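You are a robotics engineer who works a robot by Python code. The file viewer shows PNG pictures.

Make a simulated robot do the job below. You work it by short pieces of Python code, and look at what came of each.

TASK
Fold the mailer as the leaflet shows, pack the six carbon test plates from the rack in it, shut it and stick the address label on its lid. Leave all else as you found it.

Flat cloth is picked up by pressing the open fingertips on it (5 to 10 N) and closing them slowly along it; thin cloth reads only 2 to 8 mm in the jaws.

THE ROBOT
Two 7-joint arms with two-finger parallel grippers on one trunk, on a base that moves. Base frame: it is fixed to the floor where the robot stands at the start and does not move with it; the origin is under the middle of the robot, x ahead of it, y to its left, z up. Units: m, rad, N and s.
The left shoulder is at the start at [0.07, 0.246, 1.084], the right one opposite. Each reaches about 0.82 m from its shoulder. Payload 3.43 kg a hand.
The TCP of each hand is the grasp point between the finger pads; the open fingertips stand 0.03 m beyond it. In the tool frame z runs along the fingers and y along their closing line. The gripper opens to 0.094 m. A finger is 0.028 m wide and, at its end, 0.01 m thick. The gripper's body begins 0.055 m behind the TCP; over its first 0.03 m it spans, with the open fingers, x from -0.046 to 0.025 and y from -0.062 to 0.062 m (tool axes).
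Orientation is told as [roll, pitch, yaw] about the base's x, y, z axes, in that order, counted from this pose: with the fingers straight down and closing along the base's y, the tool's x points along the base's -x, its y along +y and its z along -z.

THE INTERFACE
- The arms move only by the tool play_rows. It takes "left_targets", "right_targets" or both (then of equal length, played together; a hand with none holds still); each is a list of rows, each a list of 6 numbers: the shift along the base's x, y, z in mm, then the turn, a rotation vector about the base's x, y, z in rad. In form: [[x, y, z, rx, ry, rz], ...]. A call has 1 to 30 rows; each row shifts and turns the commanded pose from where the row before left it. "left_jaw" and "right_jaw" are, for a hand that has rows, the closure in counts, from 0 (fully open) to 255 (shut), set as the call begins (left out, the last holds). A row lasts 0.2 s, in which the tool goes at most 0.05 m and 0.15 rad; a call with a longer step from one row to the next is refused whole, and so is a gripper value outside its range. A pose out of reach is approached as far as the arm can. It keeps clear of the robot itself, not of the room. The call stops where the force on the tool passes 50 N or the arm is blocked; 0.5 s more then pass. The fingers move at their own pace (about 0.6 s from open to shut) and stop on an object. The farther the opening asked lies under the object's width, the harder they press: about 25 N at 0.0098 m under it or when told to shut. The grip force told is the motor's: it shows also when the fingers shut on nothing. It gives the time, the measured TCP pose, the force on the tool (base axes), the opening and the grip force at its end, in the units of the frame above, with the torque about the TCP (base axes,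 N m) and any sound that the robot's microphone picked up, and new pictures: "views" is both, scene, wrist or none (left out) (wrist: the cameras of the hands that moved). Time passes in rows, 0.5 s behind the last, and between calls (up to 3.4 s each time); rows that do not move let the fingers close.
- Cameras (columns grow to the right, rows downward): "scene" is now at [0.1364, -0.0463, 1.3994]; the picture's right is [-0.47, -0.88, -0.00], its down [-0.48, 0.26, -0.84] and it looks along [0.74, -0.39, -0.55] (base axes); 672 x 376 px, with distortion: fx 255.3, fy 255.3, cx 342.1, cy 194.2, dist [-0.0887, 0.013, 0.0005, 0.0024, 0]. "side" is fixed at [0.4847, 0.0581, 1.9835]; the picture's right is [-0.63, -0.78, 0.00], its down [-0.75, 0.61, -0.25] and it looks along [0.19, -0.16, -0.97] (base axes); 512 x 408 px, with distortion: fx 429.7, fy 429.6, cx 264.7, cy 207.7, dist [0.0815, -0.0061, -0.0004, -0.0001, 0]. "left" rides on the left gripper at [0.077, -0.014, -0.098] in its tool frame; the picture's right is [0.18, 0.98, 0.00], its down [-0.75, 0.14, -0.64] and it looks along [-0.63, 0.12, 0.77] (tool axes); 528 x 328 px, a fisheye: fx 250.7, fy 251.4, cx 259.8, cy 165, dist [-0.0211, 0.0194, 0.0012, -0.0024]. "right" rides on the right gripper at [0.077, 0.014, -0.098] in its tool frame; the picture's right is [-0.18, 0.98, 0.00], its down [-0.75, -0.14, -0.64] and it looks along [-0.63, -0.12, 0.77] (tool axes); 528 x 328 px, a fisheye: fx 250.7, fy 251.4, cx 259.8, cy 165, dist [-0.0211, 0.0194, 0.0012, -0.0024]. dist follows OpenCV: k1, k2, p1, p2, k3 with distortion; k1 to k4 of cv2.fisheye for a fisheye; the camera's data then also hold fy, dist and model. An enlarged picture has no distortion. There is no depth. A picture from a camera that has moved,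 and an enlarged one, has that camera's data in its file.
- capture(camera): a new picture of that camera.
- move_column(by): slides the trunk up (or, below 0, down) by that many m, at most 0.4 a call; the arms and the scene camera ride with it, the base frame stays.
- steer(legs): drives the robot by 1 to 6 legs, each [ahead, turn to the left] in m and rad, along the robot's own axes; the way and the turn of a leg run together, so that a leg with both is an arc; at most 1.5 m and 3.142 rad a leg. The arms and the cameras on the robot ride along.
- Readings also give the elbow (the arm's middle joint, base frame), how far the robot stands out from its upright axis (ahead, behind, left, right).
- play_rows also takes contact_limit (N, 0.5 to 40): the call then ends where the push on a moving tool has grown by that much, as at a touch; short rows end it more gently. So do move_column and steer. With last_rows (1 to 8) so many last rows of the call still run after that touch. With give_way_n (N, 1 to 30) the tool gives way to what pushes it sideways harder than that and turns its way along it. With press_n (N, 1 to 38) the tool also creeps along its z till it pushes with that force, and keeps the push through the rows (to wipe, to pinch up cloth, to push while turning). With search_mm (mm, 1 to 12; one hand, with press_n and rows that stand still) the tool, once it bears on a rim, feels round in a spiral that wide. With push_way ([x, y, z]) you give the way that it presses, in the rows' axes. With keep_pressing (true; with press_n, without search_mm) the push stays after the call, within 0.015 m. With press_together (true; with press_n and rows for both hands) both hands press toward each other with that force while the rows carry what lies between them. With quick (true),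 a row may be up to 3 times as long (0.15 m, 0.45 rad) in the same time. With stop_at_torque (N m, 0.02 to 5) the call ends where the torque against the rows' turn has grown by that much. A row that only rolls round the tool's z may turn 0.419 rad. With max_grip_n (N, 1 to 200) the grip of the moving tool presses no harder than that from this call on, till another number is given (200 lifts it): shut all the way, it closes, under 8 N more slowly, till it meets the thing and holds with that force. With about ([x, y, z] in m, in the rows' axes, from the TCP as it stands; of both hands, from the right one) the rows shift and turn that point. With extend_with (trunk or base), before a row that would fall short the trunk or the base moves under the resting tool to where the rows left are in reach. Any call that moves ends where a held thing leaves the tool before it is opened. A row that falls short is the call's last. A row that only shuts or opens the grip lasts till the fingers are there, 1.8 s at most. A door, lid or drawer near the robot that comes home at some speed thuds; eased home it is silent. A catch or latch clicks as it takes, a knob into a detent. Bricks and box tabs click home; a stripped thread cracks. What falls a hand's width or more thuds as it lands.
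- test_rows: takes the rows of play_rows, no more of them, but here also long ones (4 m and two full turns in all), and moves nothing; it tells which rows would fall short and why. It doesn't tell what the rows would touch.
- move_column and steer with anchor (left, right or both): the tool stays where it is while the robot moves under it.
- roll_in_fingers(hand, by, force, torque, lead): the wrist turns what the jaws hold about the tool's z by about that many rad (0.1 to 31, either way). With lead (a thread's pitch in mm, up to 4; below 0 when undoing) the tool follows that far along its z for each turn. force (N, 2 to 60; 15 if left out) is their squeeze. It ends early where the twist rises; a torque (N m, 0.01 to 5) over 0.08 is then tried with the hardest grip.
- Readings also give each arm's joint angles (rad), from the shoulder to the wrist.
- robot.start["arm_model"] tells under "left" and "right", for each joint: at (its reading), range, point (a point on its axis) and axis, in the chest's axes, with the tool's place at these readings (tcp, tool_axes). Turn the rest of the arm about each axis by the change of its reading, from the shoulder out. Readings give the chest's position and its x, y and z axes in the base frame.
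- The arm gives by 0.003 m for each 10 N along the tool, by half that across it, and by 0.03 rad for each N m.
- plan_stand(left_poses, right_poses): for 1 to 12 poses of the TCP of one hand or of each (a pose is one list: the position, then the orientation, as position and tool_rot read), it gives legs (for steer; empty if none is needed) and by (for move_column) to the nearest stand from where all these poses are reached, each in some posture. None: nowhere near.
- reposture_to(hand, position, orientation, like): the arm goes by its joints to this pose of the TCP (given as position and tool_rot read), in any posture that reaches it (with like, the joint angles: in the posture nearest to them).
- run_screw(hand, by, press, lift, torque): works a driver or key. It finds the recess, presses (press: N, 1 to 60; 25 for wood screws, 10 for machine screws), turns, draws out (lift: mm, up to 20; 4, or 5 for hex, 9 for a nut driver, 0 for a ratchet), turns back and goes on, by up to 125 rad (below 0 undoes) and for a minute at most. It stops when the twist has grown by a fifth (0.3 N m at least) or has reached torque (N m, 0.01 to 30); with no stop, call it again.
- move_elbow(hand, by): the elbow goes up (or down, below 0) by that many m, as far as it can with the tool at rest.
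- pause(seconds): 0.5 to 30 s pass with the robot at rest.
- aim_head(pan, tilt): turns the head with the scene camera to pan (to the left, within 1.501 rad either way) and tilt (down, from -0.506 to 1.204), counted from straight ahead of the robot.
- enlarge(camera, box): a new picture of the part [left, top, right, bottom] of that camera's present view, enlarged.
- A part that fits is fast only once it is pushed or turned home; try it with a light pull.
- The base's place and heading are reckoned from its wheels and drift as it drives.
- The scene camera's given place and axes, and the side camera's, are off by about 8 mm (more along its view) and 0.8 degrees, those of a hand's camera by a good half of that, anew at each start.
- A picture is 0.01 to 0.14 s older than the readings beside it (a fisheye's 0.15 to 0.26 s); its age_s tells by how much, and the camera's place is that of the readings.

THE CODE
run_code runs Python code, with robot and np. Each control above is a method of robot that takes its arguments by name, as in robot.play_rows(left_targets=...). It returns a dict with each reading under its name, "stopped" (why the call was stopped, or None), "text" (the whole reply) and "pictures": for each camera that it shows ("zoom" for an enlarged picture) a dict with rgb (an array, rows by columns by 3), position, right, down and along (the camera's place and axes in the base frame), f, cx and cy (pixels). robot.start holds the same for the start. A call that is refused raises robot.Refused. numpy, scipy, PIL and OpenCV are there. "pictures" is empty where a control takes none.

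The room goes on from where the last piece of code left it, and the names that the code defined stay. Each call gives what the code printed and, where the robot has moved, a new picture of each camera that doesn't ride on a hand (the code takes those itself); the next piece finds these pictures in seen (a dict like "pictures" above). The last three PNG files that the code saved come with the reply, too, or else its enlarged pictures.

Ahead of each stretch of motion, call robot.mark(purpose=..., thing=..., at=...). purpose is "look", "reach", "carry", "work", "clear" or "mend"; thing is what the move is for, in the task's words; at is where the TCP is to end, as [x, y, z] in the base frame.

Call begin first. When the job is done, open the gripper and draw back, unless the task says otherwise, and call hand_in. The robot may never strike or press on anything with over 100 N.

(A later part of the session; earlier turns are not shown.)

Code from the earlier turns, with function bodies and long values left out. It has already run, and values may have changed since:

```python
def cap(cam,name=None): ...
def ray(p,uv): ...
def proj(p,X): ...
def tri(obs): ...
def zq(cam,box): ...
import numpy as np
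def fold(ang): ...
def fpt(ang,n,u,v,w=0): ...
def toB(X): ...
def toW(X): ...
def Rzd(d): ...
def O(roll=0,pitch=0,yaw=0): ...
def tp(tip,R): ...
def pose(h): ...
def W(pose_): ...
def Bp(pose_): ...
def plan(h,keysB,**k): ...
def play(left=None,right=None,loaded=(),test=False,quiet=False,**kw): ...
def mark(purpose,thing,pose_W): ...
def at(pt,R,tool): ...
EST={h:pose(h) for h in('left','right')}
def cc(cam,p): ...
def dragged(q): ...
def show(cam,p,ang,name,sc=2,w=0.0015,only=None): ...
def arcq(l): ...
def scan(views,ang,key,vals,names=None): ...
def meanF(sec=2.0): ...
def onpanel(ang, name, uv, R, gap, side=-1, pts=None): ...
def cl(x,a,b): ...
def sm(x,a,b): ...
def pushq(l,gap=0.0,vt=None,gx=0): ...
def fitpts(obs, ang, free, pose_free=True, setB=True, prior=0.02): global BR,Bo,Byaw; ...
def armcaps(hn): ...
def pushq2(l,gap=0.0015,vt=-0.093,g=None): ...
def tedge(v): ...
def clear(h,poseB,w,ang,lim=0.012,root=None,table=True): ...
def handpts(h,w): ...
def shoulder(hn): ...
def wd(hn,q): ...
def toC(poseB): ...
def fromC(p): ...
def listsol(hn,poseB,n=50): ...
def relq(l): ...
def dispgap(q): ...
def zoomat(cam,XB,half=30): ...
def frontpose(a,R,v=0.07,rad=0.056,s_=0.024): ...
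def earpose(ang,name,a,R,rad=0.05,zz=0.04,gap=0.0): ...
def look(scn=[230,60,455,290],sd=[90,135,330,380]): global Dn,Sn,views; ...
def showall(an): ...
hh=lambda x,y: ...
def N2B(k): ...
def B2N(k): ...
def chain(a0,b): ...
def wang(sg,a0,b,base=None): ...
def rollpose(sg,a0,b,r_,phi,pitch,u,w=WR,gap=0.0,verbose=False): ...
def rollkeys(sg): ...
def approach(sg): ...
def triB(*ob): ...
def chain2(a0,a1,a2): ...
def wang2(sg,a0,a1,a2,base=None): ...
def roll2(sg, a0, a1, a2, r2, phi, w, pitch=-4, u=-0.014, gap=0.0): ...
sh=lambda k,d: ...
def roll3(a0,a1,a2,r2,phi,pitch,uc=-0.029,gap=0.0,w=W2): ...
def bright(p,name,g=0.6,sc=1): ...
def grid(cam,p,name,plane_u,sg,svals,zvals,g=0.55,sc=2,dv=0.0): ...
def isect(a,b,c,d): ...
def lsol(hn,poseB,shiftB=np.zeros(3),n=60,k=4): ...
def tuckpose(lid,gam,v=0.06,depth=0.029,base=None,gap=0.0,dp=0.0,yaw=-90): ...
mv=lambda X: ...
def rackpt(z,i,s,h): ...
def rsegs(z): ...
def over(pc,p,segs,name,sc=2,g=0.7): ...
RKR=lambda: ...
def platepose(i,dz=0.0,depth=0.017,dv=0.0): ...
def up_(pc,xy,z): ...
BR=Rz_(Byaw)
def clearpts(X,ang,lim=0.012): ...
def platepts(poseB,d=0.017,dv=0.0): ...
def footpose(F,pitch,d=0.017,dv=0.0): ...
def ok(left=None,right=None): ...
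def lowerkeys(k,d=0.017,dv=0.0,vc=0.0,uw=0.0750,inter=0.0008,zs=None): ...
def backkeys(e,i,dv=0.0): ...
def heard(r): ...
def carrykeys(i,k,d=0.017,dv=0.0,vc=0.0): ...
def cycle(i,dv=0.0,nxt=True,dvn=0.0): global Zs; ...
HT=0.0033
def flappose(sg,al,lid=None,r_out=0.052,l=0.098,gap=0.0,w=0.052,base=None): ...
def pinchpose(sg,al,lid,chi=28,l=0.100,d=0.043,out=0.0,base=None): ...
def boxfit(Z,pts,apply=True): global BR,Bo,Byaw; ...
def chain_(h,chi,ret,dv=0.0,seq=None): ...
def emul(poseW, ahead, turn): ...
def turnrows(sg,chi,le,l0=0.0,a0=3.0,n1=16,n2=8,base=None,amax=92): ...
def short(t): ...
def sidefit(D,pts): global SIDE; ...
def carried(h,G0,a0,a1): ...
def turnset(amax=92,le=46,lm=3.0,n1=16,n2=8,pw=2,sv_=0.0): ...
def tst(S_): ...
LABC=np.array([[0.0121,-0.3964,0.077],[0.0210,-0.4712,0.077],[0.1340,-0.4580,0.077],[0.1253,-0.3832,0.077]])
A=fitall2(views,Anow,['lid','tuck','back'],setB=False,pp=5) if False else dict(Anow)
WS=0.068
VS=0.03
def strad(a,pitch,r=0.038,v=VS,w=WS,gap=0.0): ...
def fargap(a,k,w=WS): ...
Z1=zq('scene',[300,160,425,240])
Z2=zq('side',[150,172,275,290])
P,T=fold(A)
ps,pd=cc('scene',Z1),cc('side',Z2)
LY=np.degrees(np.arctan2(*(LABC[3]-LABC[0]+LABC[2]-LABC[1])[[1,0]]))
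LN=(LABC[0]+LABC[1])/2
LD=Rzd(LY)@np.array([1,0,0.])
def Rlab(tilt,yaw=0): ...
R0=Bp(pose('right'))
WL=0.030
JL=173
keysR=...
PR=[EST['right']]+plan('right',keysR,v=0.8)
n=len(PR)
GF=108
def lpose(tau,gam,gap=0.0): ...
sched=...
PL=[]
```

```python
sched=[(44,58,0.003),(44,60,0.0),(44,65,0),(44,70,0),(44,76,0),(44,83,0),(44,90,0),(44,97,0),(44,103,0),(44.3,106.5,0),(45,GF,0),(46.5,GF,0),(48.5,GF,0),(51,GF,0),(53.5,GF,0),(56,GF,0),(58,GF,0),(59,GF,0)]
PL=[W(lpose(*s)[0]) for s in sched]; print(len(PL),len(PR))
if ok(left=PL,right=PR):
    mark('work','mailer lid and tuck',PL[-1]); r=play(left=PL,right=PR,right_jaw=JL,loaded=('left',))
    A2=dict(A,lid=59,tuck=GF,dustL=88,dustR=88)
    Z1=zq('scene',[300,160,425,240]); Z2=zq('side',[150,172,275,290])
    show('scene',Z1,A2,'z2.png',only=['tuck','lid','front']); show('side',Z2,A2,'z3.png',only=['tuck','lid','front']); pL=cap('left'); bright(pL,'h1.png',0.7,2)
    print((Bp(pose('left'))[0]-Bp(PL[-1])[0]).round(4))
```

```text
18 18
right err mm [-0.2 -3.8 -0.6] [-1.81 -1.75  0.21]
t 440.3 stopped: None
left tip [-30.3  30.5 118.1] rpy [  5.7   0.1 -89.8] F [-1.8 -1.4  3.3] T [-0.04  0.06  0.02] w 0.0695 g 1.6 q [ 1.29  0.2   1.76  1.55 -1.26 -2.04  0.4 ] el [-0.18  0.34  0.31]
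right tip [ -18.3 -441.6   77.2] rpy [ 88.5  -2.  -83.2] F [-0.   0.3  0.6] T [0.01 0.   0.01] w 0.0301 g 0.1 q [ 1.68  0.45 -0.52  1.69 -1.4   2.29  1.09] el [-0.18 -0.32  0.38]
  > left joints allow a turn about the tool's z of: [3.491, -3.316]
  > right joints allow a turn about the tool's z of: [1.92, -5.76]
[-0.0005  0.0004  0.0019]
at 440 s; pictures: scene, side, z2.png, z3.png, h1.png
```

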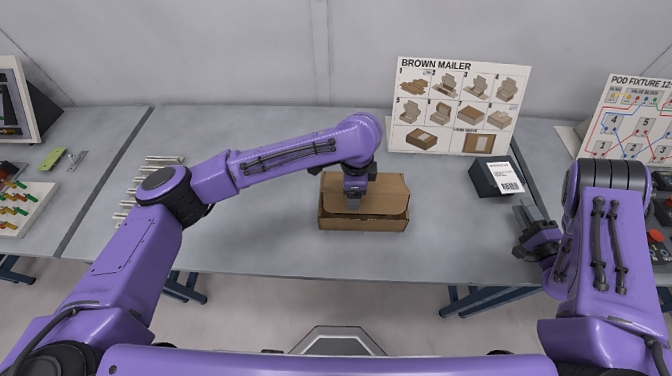

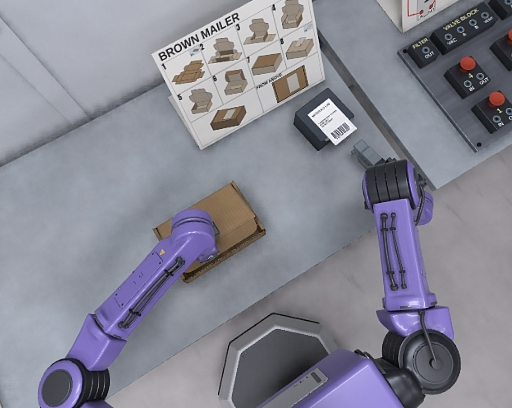

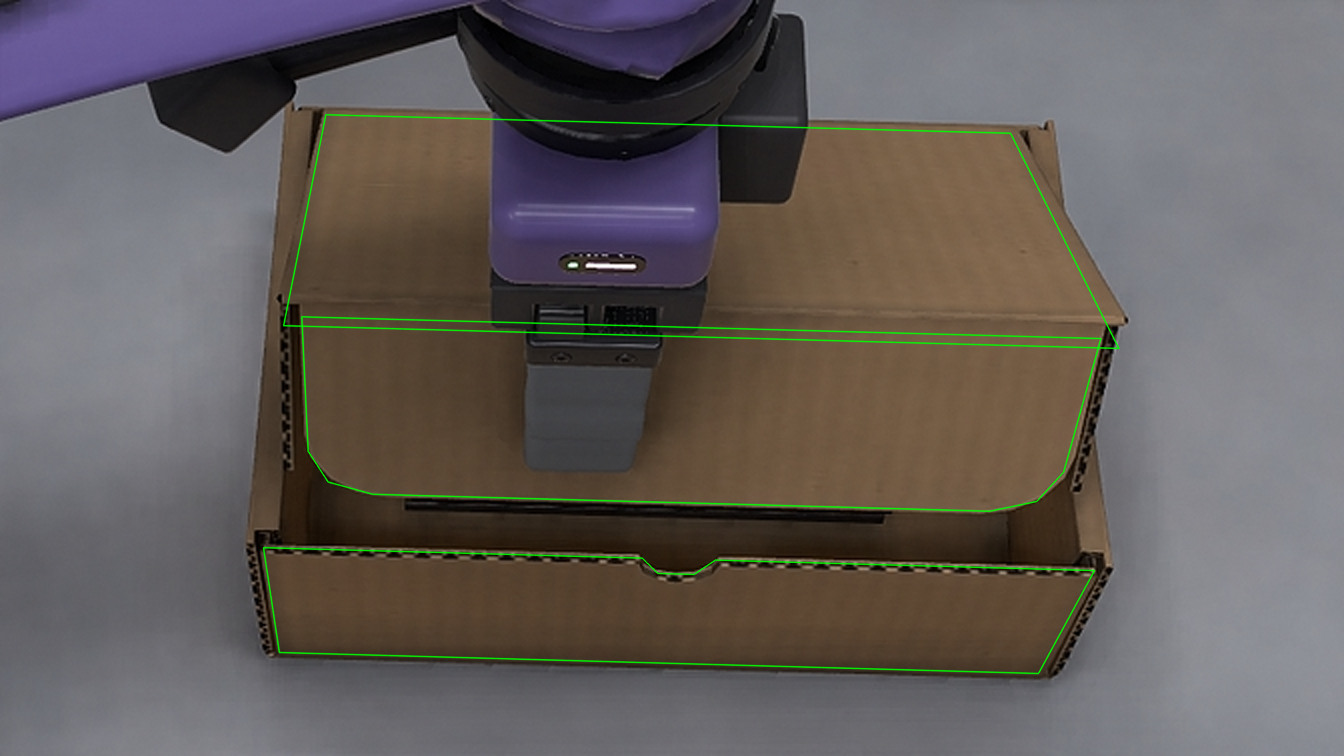

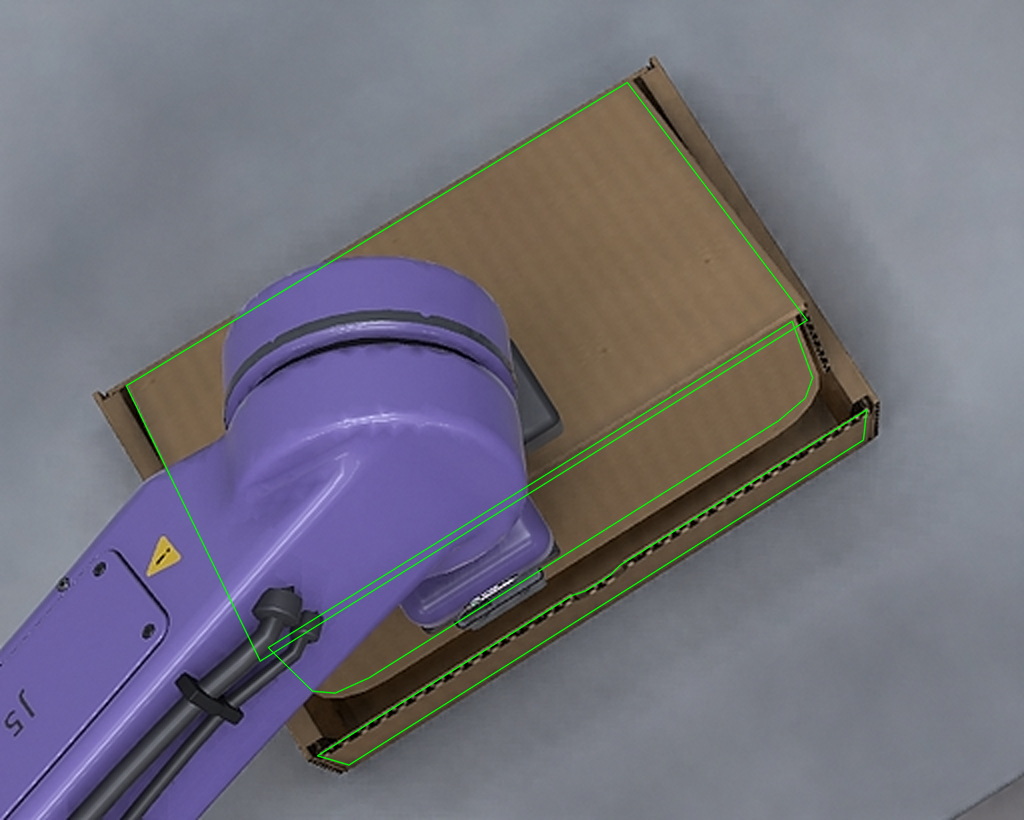

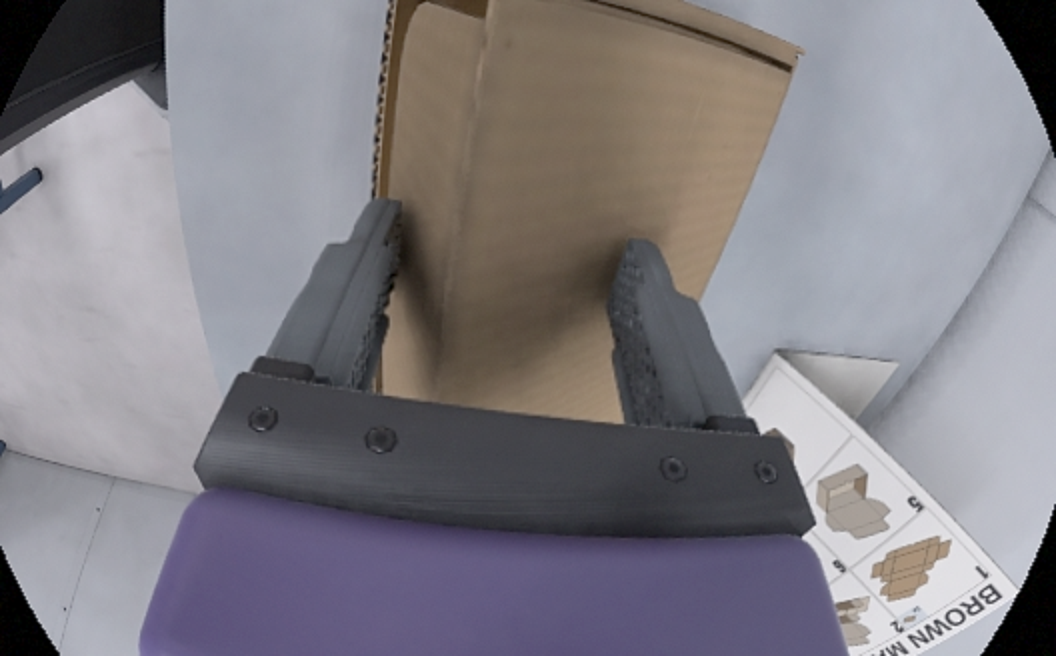

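```python
ps,pd=cc('scene',Z1),cc('side',Z2)
Q={}
for n,a,b in [('lidR',(1126,321),(806,309)),('tipR',(990,512),(790,416)),('tipL',(372,494),(340,696)),('frontR',(1094,574),(868,412)),('frontL',(264,551),(319,757)),('notchR',(716,563),(620,570)),('hingeR',(1020,130),(634,78)),('hingeL',(322,111),(124,387))]:
    X,e=tri([(ps,hh(*a)),(pd,hh(*b))]); Q[n]=toB(X); print(n,Q[n].round(4),e)
Hn=np.array([0.0763,0.0728])
for n in ('tipR','tipL','frontR','frontL','notchR','lidR'): print(n,np.linalg.norm(Q[n][[0,2]]-Hn).round(4))
Z3=zq('side',[205,235,270,285]); bright(Z3,'z1.png',0.6,2)
```

```text
lidR [-0.0513 -0.107   0.1578] [0.0006, 0.0006]
tipR [-0.0651 -0.0877  0.0805] [0.0021, 0.0021]
tipL [-0.0674  0.0903  0.0886] [0.0057, 0.0057]
frontR [-0.0785 -0.1147  0.0726] [0.0001, 0.0001]
frontL [-0.0781  0.1145  0.072 ] [0.0, 0.0]
notchR [-0.0797 -0.0096  0.0755] [0.0005, 0.0005]
hingeR [ 0.0745 -0.1093  0.074 ] [0.0002, 0.0002]
hingeL [0.0743 0.1074 0.0744] [0.0001, 0.0001]
tipR 0.1416
tipL 0.1445
frontR 0.1548
frontL 0.1544
notchR 0.156
lidR 0.1533
at 440 s; pictures: z1.png
```

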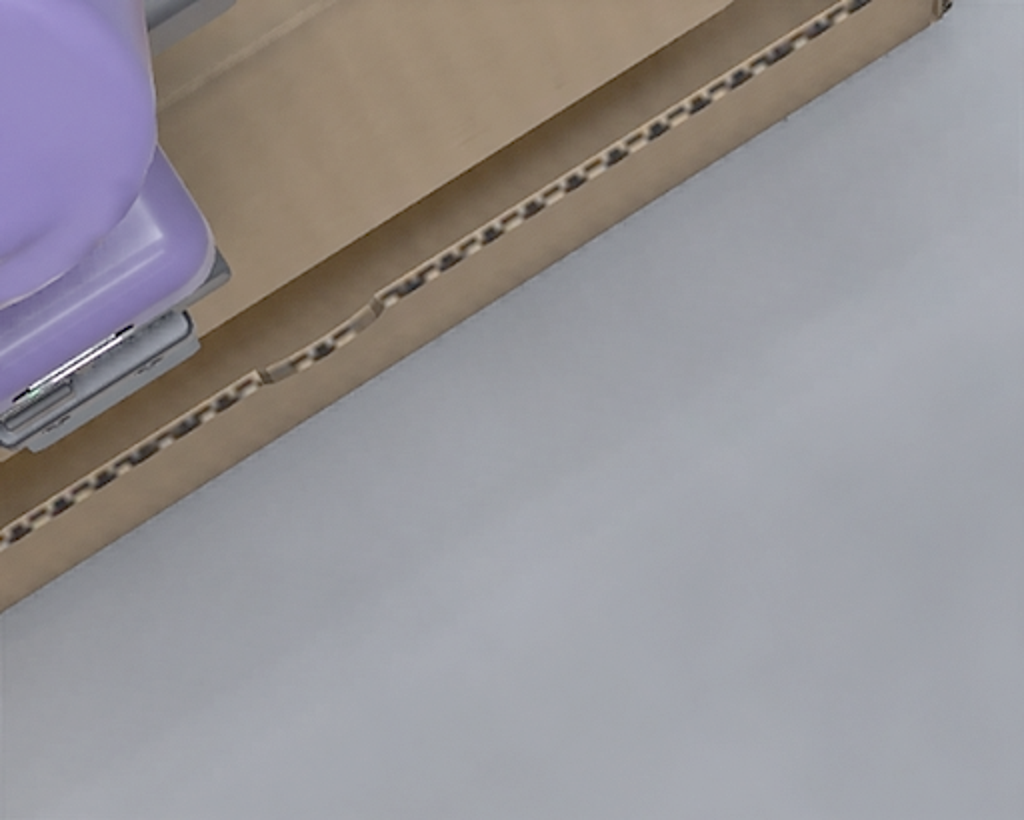

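```python
def line_uz(obs):
    Am=[];b=[]
    for pc,pts in obs:
        o=toB(pc['position']); ds=[ray(pc,hh(*q))[0]@BR for q in pts]
        for d in ds: nn=np.array([d[2],-d[0]]); nn/=np.linalg.norm(nn); Am.append(nn); b.append(nn@o[[0,2]])
    return np.linalg.lstsq(np.array(Am),np.array(b),rcond=None)[0]
pz=cc('side',Z3)
t_=line_uz([(ps,[(400,495),(950,511)]),(pz,[(205,333),(733,2)])]); f_=line_uz([(ps,[(400,551),(950,567)]),(pz,[(200,402),(840,2)])])
print('tuck tip',t_.round(4),np.linalg.norm(t_-Hn).round(4),'wall inner edge',f_.round(4),np.linalg.norm(f_-Hn).round(4))
pR=cap('right'); LW=[toW(x) for x in LABC]
over(cc('right',pR),pR,[(LW[i],LW[(i+1)%4]) for i in range(4)],'h1.png')
Zr=zq('scene',[465,150,590,240]); over(cc('scene',Zr),Zr,[(LW[i],LW[(i+1)%4]) for i in range(4)]+[(pose('right')[0]+pose('right')[1]@[-0.014,s*0.015,0.03],pose('right')[0]+pose('right')[1]@[0.014,s*0.015,0.03]) for s in (-1,1)],'z1.png')
Zd=zq('side',[300,90,410,180]); over(cc('side',Zd),Zd,[(LW[i],LW[(i+1)%4]) for i in range(4)]+[(pose('right')[0]+pose('right')[1]@[-0.014,s*0.015,0.03],pose('right')[0]+pose('right')[1]@[0.014,s*0.015,0.03]) for s in (-1,1)],'z2.png')
```

```text
tuck tip [-0.0715  0.0939] 0.1493 wall inner edge [-0.0767  0.0712] 0.153
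at 440 s; pictures: h1.png, z1.png, z2.png
```

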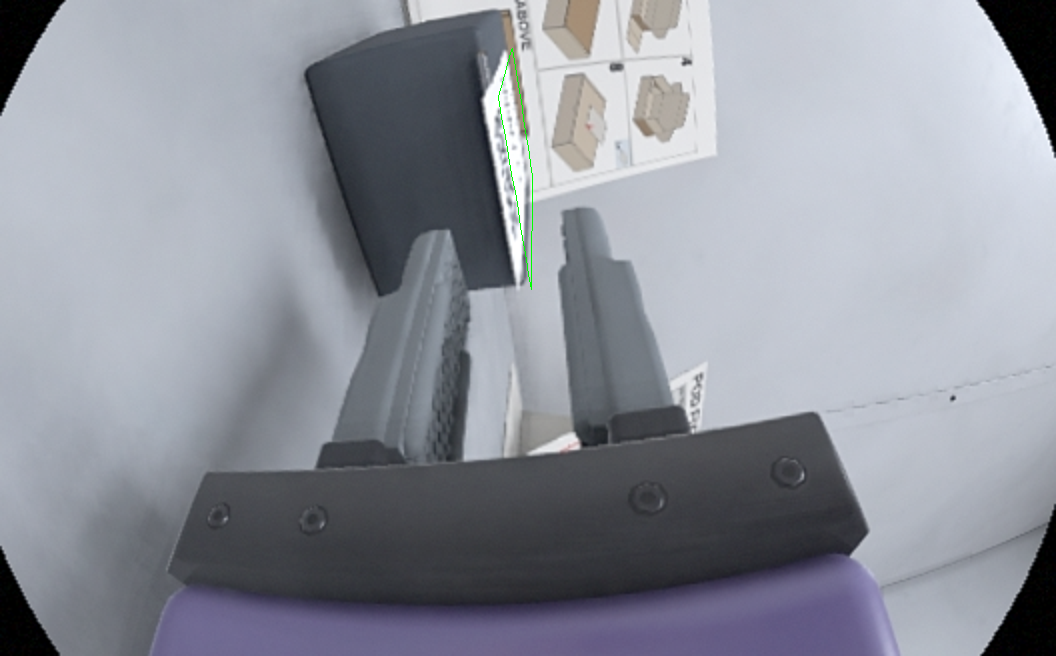

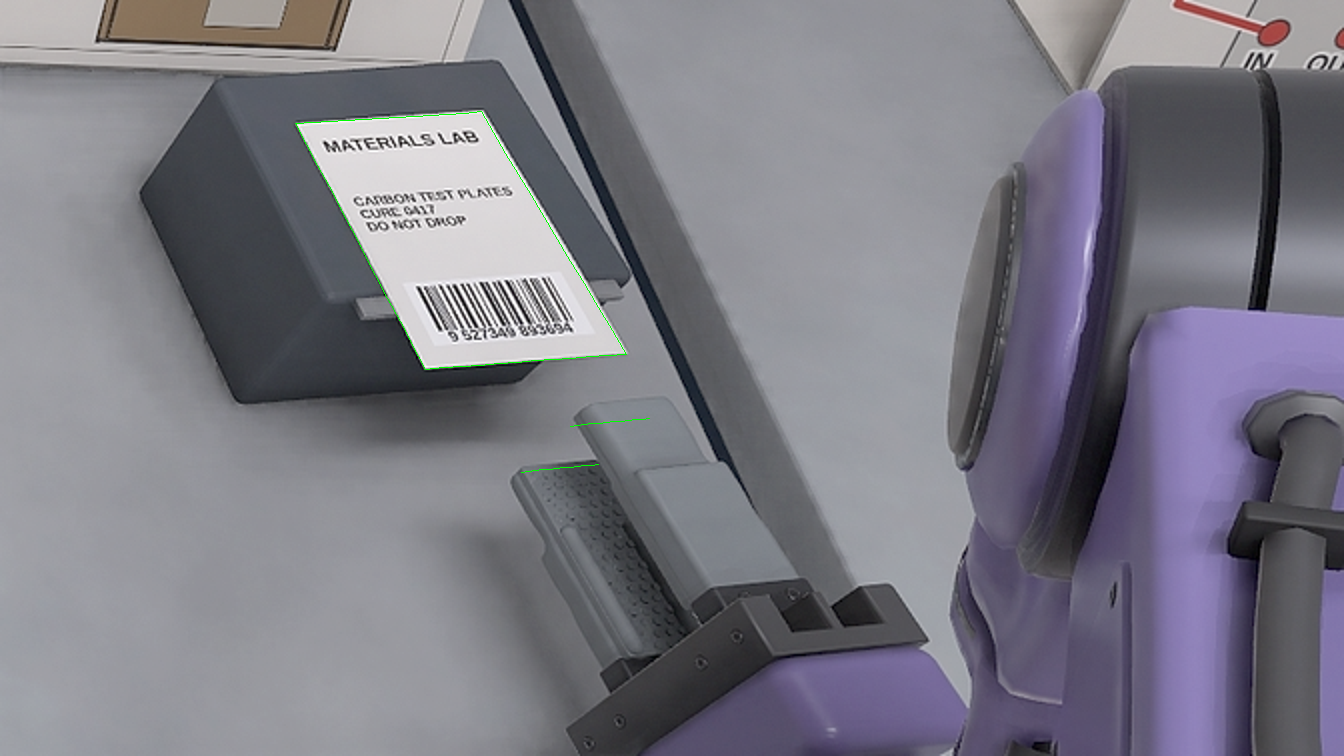

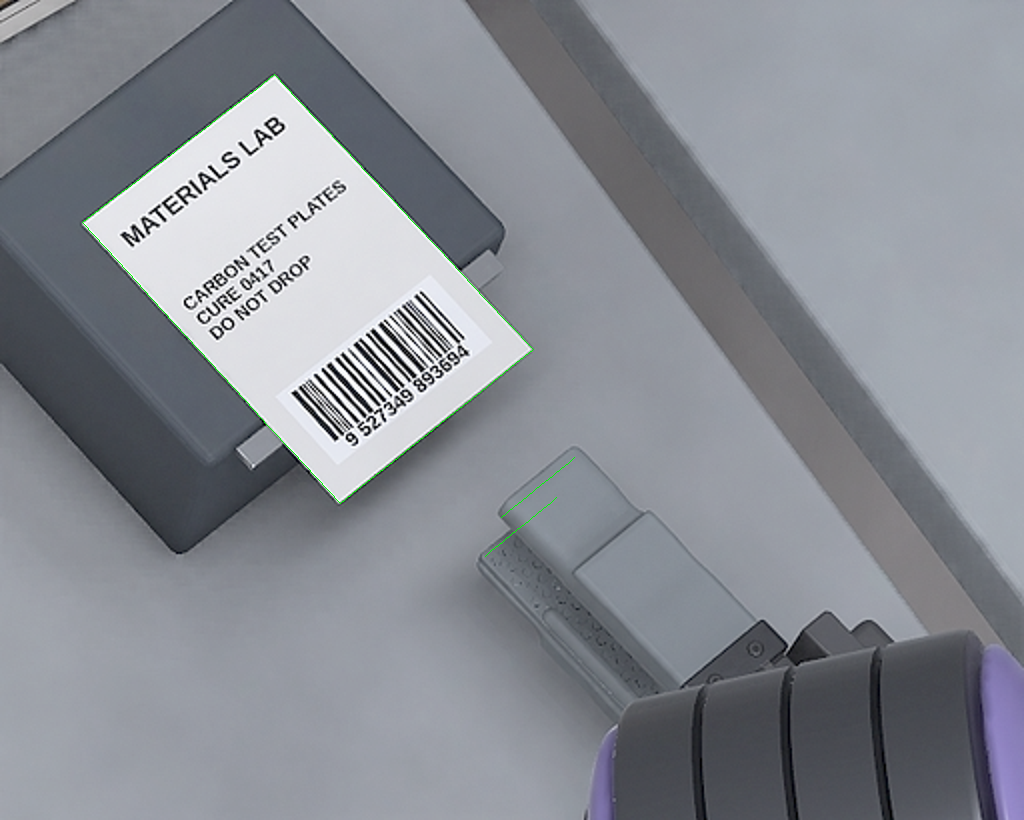

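```python
Zh=zq('right',[225,15,290,155]); bright(Zh,'z1.png',1.3,2); print(Zh['rgb'].shape)
pc=cc('right',pR)
for n,q,i in (('NL',(518,287),0),('NR',(483,97),1)):
    X,e=tri([(pc,hh(*q)),(cc('side',Zd),proj(cc('side',Zd),LW[i][None])[0]),(cc('scene',Zr),proj(cc('scene',Zr),LW[i][None])[0])]); print(n,toB(X).round(4),e)
# check the hand camera against its own fingertips
k=pose('right'); over(pc,pR,[(k[0]+k[1]@[0.014,s*0.015,0.03],k[0]+k[1]@[0.014,s*0.015,0.0]) for s in (-1,1)]+[(k[0]+k[1]@[-0.014,s*0.015,0.03],k[0]+k[1]@[0.014,s*0.015,0.03]) for s in (-1,1)],'h1.png')
```

```text
(528, 528, 3)
NL [ 0.0104 -0.4215  0.0665] [0.0386, 0.0208, 0.0185]
NR [ 0.0094 -0.4344  0.0932] [0.0439, 0.0276, 0.0177]
at 440 s; pictures: z1.png, h1.png
```

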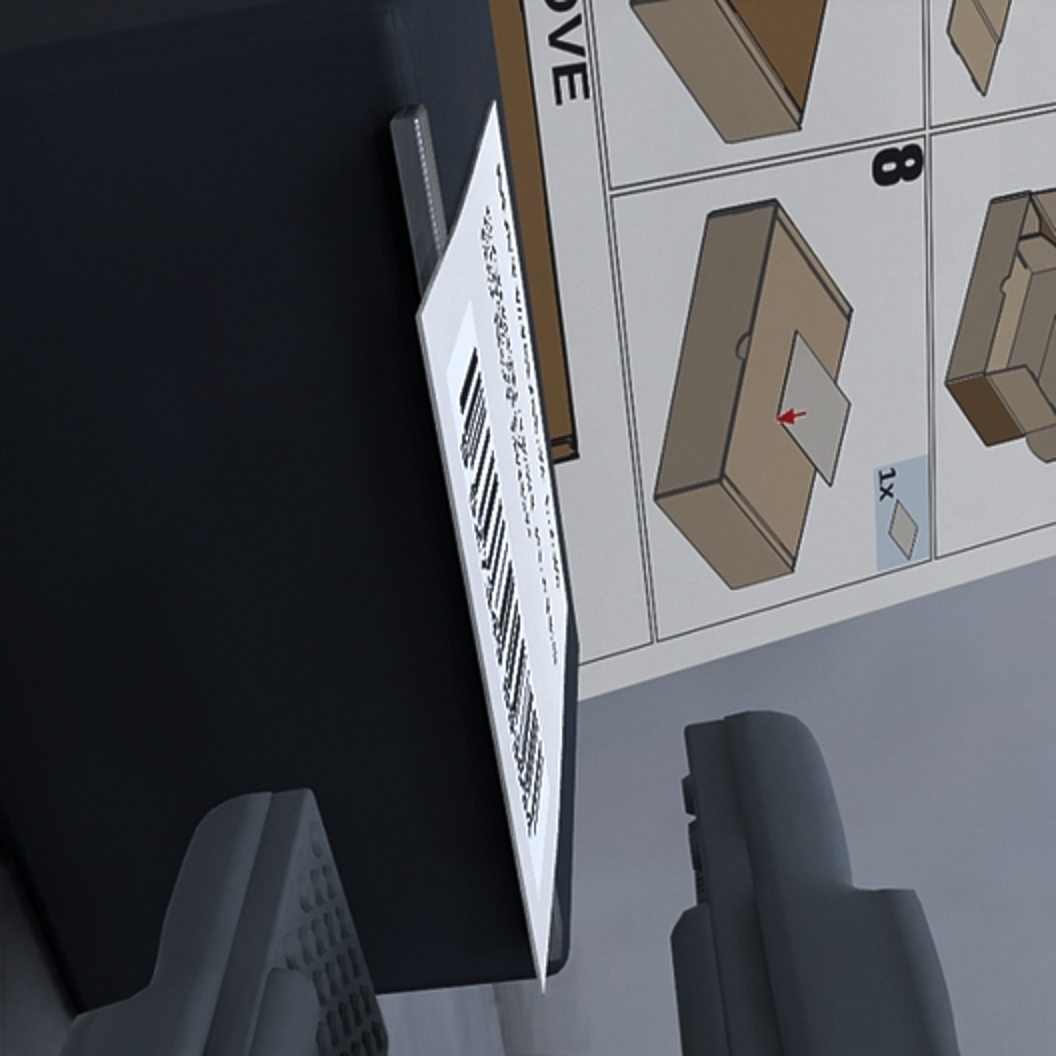

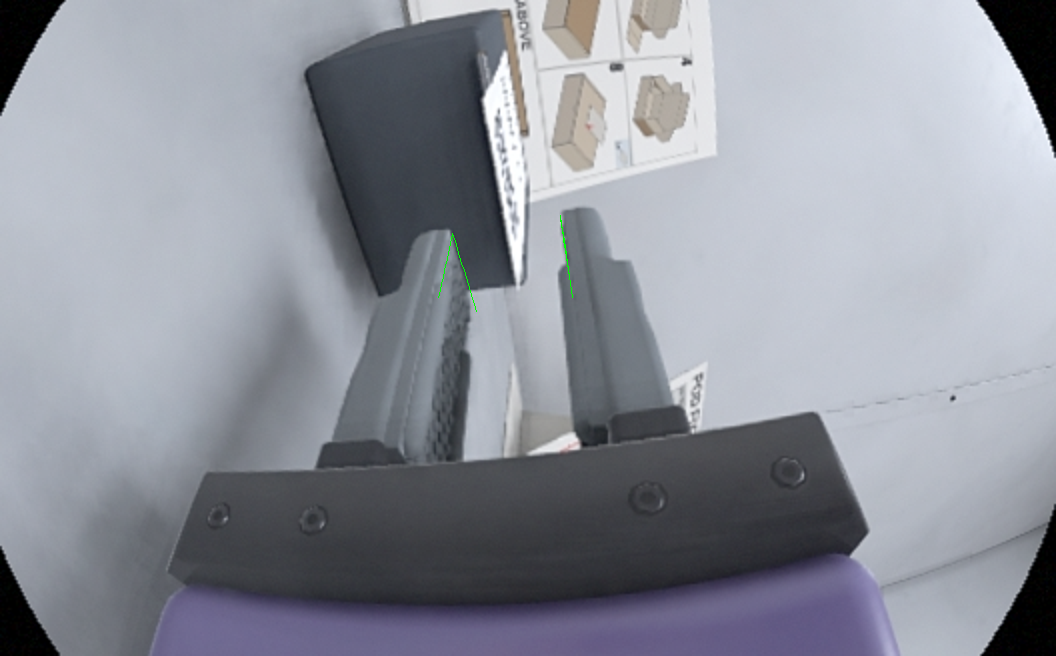

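```python
pc=cc('right',Zh); LC2=[]
for n,q,i in (('NL',(417,316),0),('NR',(544,992),1),('FR',(570,603),2),('FL',(494,101),3)):
    X,e=tri([(pc,hh(*q)),(cc('side',Zd),proj(cc('side',Zd),LW[i][None])[0]),(cc('scene',Zr),proj(cc('scene',Zr),LW[i][None])[0])]); print(n,toB(X).round(4),e); LC2.append(toB(X))
LC2=np.array(LC2)
print(Bp(pose('right'))[1].round(3))
```

```text
NL [ 0.0137 -0.398   0.073 ] [0.0011, 0.0005, 0.0014]
NR [ 0.0227 -0.4732  0.0731] [0.0009, 0.0007, 0.0013]
FR [ 0.1353 -0.4591  0.0746] [0.0006, 0.0004, 0.0008]
FL [ 0.1268 -0.3844  0.0741] [0.0006, 0.0005, 0.0009]
[[-0.119  0.021  0.993]
 [ 0.992  0.038  0.118]
 [-0.035  0.999 -0.026]]
at 440 s; pictures: none, as the robot has not moved
```

```python
EST['right']=pose('right'); LABC=LC2.copy(); LN=(LABC[0]+LABC[1])/2; LN[2]=0.0735; GD=0.018
taus=[59.6,61,62.8,64.8,66.8,68.6,70,70.8]
PL=[W(sh(lpose(t,GF)[0],(0.001*min(1,(i+1)/3),0,0))) for i,t in enumerate(taus)]
PR=plan('right',[tp(LN-0.012*LD+[0,0,0.0003],Rlab(1,LY)),tp(LN+GD*LD,Rlab(0.5,LY))],n=len(PL))
for k,t in zip(PL,taus):
    b=Bp(k); print(t,(b[0]+b[1]@[0,-0.0322,0.03]).round(4),(b[0]+b[1]@[0,-0.0422,0.03]).round(4),clear('left',b,0.0645,dict(A,lid=t-2,tuck=108),lim=0.01))
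print(clear('right',Bp(PR[-1]),WL,A,lim=0.03))
if ok(left=PL,right=PR):
    mark('work','mailer lid and tuck',PL[-1]); r=play(left=PL,right=PR,left_jaw=81,loaded=('left',))
    Z1=zq('scene',[300,160,425,240]); Z2=zq('side',[150,172,275,290]); bright(Z1,'z1.png',0.7,2); bright(Z2,'z2.png',0.7,2); pL=cap('left'); bright(pL,'h1.png',0.7,2)
    print((Bp(pose('left'))[0]-Bp(PL[-1])[0]).round(4))
```

```text
59.6 [-0.0619  0.03    0.1116] [-0.0718  0.03    0.1105] {'f+:lid': -0.9, 'f-:tuck': 0.0}
61 [-0.0625  0.03    0.1082] [-0.0724  0.03    0.1069] {'f+:lid': -1.1, 'f-:tuck': -0.3}
62.8 [-0.0632  0.03    0.1039] [-0.073   0.03    0.1022] {'f+:lid': -1.2, 'f-:tuck': -0.6}
64.8 [-0.0642  0.03    0.0989] [-0.074   0.03    0.0969] {'f+:lid': -1.2, 'f-:tuck': -0.6}
66.8 [-0.065  0.03   0.094] [-0.0747  0.03    0.0917] {'f+:lid': -1.2, 'f-:tuck': -0.6}
68.6 [-0.0656  0.03    0.0895] [-0.0753  0.03    0.0869] {'f+:lid': -1.2, 'f-:tuck': -0.6}
70 [-0.066  0.03   0.086] [-0.0756  0.03    0.0832] {'f+:lid': -1.1, 'f-:front': 9.4, 'f-:tuck': -0.6}
70.8 [-0.0661  0.03    0.084 ] [-0.0757  0.03    0.081 ] {'f+:lid': -1.1, 'f-:front': 7.3, 'f-:tuck': -0.6}
{'body:table': 21.9, 'wrist:table': 16.6}
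right err mm [-0.1  0.4  2.1] [-0.19  0.15  0.19]
t 442.2 stopped: None
left tip [-35.6  30.   94.3] rpy [ 17.6   0.1 -89.9] F [-1.4  0.1  5. ] T [-0.06 -0.23 -0.02] w 0.0658 g 3.4 q [ 1.22  0.25  1.7   1.73 -1.56 -1.97  0.48] el [-0.18  0.36  0.28]
right tip [  36.  -433.    75.5] rpy [ 89.3  -0.2 -83.2] F [-0.5  0.3  0. ] T [ 0.01 -0.01  0.02] w 0.0301 g 0.1 q [ 1.67  0.43 -0.46  1.56 -1.24  2.08  1.27] el [-0.18 -0.31  0.38]
  > left joints allow a turn about the tool's z of: [3.491, -2.443]
  > right joints allow a turn about the tool's z of: [1.745, -5.76]
[-0.0002 -0.0001  0.0006]
at 442 s; pictures: scene, side, z1.png, z2.png, h1.png
```

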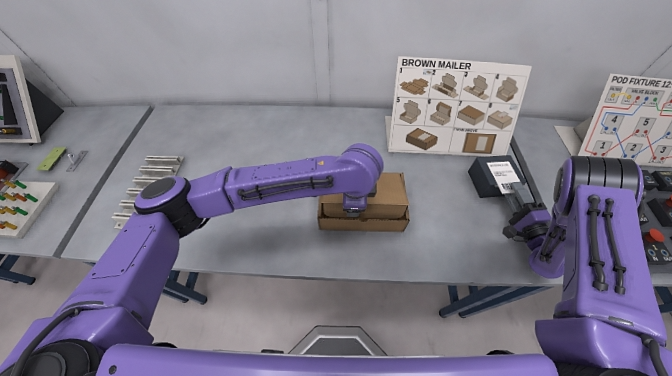

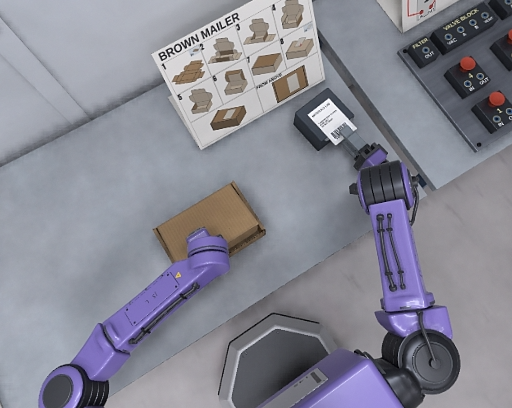

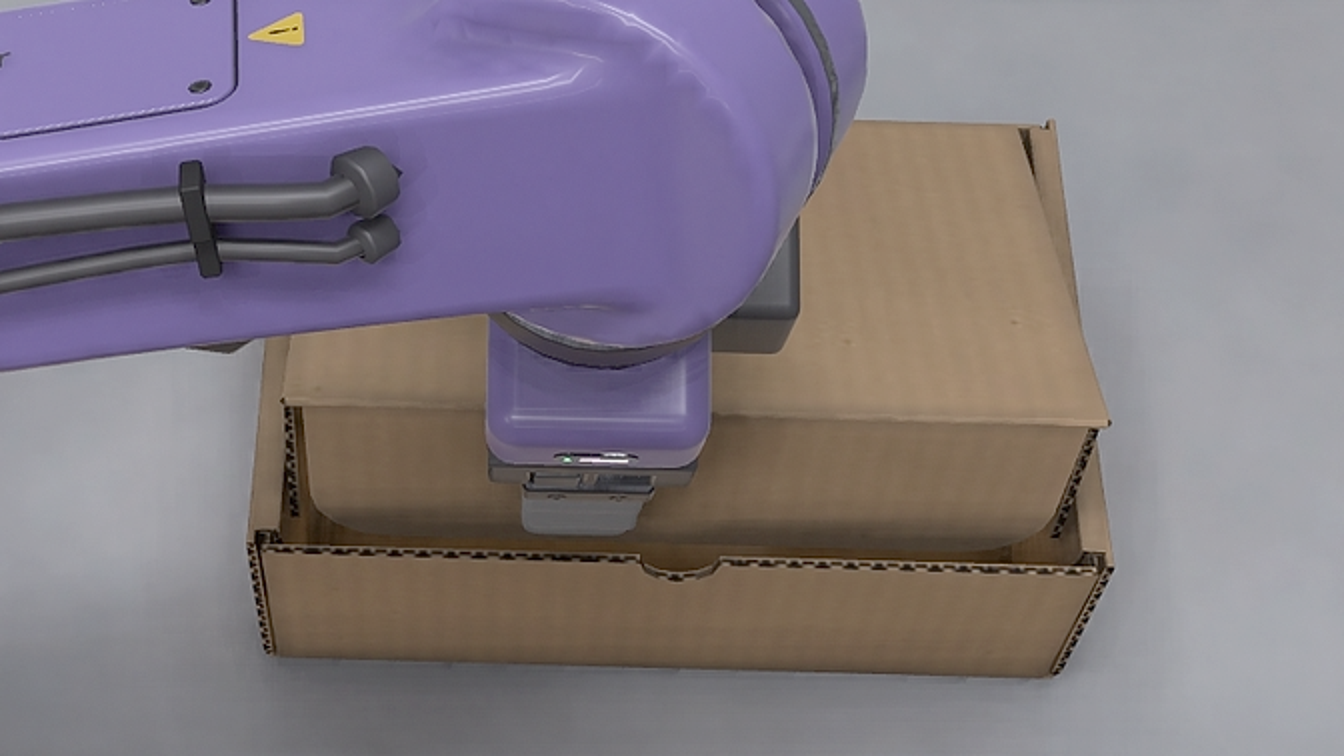

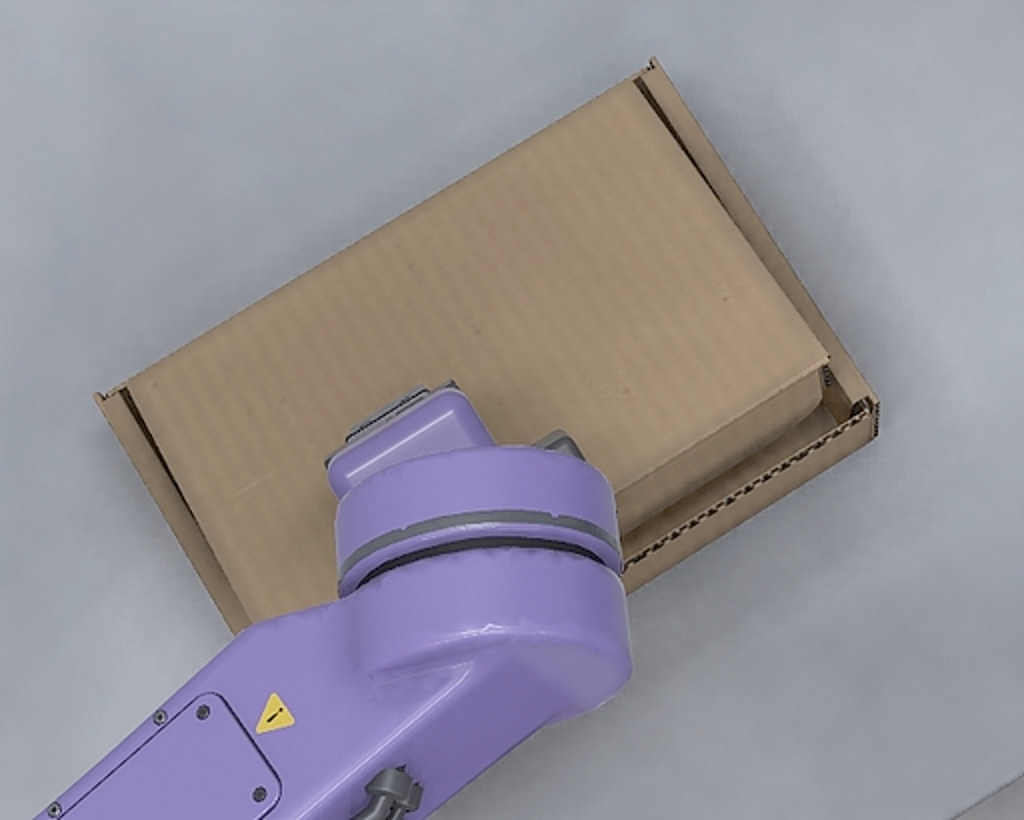

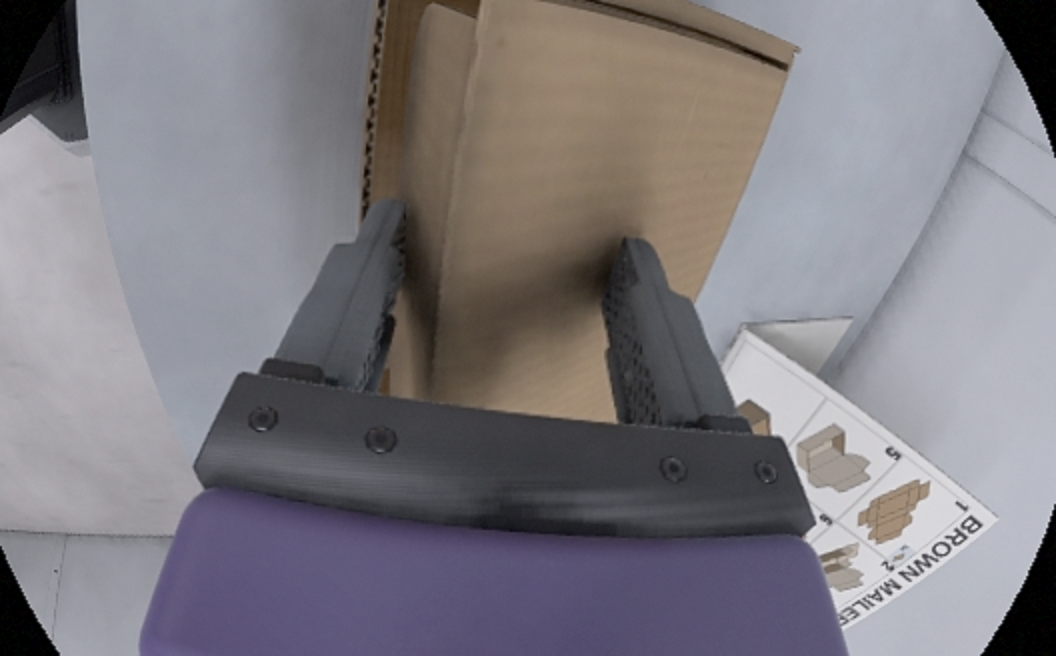

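```python
ps,pd=cc('scene',Z1),cc('side',Z2)
X,e=tri([(ps,hh(1110,424)),(pd,hh(829,358))]); X=toB(X); tau=np.degrees(np.arctan2(Hn[0]-X[0],X[2]-Hn[1])); print(X.round(4),e,tau)
t_=line_uz([(ps,[(700,541),(950,549)]),(pd,[(640,521),(780,432)])]); print('tip',t_.round(4))
pl=cc('left',pL)
for g in (104,108,112,116):
    a=dict(A,lid=tau,tuck=g); x=fpt(a,'tuck',0.3655,0.0849,-0.0015); print(g,x.round(4),(2*proj(ps,toW(fpt(a,'tuck',0.3655,-0.06,-0.0015))[None])[0]).round(),(2*proj(pl,toW(x)[None])[0]).round())
# plan the press
WP=0.094
def press(t,s,pitch,gap=0.0,w=WP):
    a=dict(A,lid=t,tuck=95); return at(fpt(a,'lid',0.2982-s,VS,-HT-gap),O(0,pitch,-90),(0,w/2,0.03)),a
for t,s,p in [(70,0.058,-16),(74,0.056,-15),(80,0.056,-13),(86,0.056,-11),(92,0.056,-9)]:
    k,a=press(t,s,p); print(t,(k[0]+0.03*k[1][:,2]).round(4),clear('left',k,WP,a,lim=0.02))
```

```text
[-0.0642 -0.1077  0.1281] [0.0003, 0.0003] 68.5015016016883
tip [-0.0655  0.06  ]
104 [-0.0729  0.0849  0.0605] [888. 569.] [399.  47.]
108 [-0.0682  0.0849  0.0599] [887. 555.] [414.  48.]
112 [-0.0635  0.0849  0.0597] [886. 540.] [429.  48.]
116 [-0.0588  0.0849  0.0598] [884. 525.] [443.  50.]
70 [-0.0536  0.03    0.0938] {'f+:lid': 1.8}
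74 [-0.058   0.03    0.0892] {'f+:lid': 1.8}
80 [-0.0609  0.03    0.0813] {'f+:lid': 1.8}
86 [-0.0627  0.03    0.0733] {'f+:lid': 1.8}
92 [-0.0635  0.03    0.0652] {'f+:lid': 1.8}
at 442 s; pictures: none, as the robot has not moved
```

```python
S=[(69,0.060,-17.0),(71.5,0.057,-16),(74.5,0.056,-15),(78,0.056,-13.8),(81.5,0.056,-12.6),(85,0.056,-11.4),(88,0.056,-10.4),(90.3,0.056,-9.6),(92,0.056,-9.2),(93,0.056,-9)]
PL=[W(press(*s)[0]) for s in S]
EST['right']=pose('right'); kR=W(tp(LN+GD*LD+[0,0,0.0003],Rlab(0.3,LY))); PR=[kR]*len(PL)
if ok(left=PL,right=PR):
    mark('work','mailer lid',PL[-1]); r=play(left=PL,right=PR,left_jaw=0,right_jaw=255,loaded=('left','right')); print(r.get('heard'))
    Z1=zq('scene',[300,160,425,240]); Z2=zq('side',[150,172,275,290]); bright(Z1,'z1.png',0.7,2); bright(Z2,'z2.png',0.7,2); Zh=zq('right',[190,60,330,200]); bright(Zh,'h1.png',1.0,2)
    k=Bp(pose('left')); print((k[0]-Bp(PL[-1])[0]).round(4),(k[0]+k[1]@[0,0.047,0.03]).round(4))
```

```text
t 444.6 stopped: None
left tip [-62.9  29.7  65.9] rpy [  9.8   0.1 -89.8] F [1.3 0.6 4.3] T [-0.   -0.19 -0.02] w 0.094 g 0.4 q [ 1.18  0.25  1.68  1.7  -1.47 -1.96  0.47] el [-0.18  0.36  0.27]
right tip [  36.3 -433.9   75.4] rpy [ 89.7   0.1 -83.6] F [-0.8 -0.6  0.4] T [-0.01 -0.07  0.05] w 0.0001 g 25.0 q [ 1.67  0.43 -0.45  1.56 -1.23  2.09  1.26] el [-0.19 -0.31  0.38]
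  > left joints allow a turn about the tool's z of: [3.491, -2.618]
  > right joints allow a turn about the tool's z of: [1.745, -5.76]
None
[ 0.0002 -0.0003  0.0023] [-0.0166  0.0299  0.0739]
at 445 s; pictures: scene, side, z1.png, z2.png, h1.png
```

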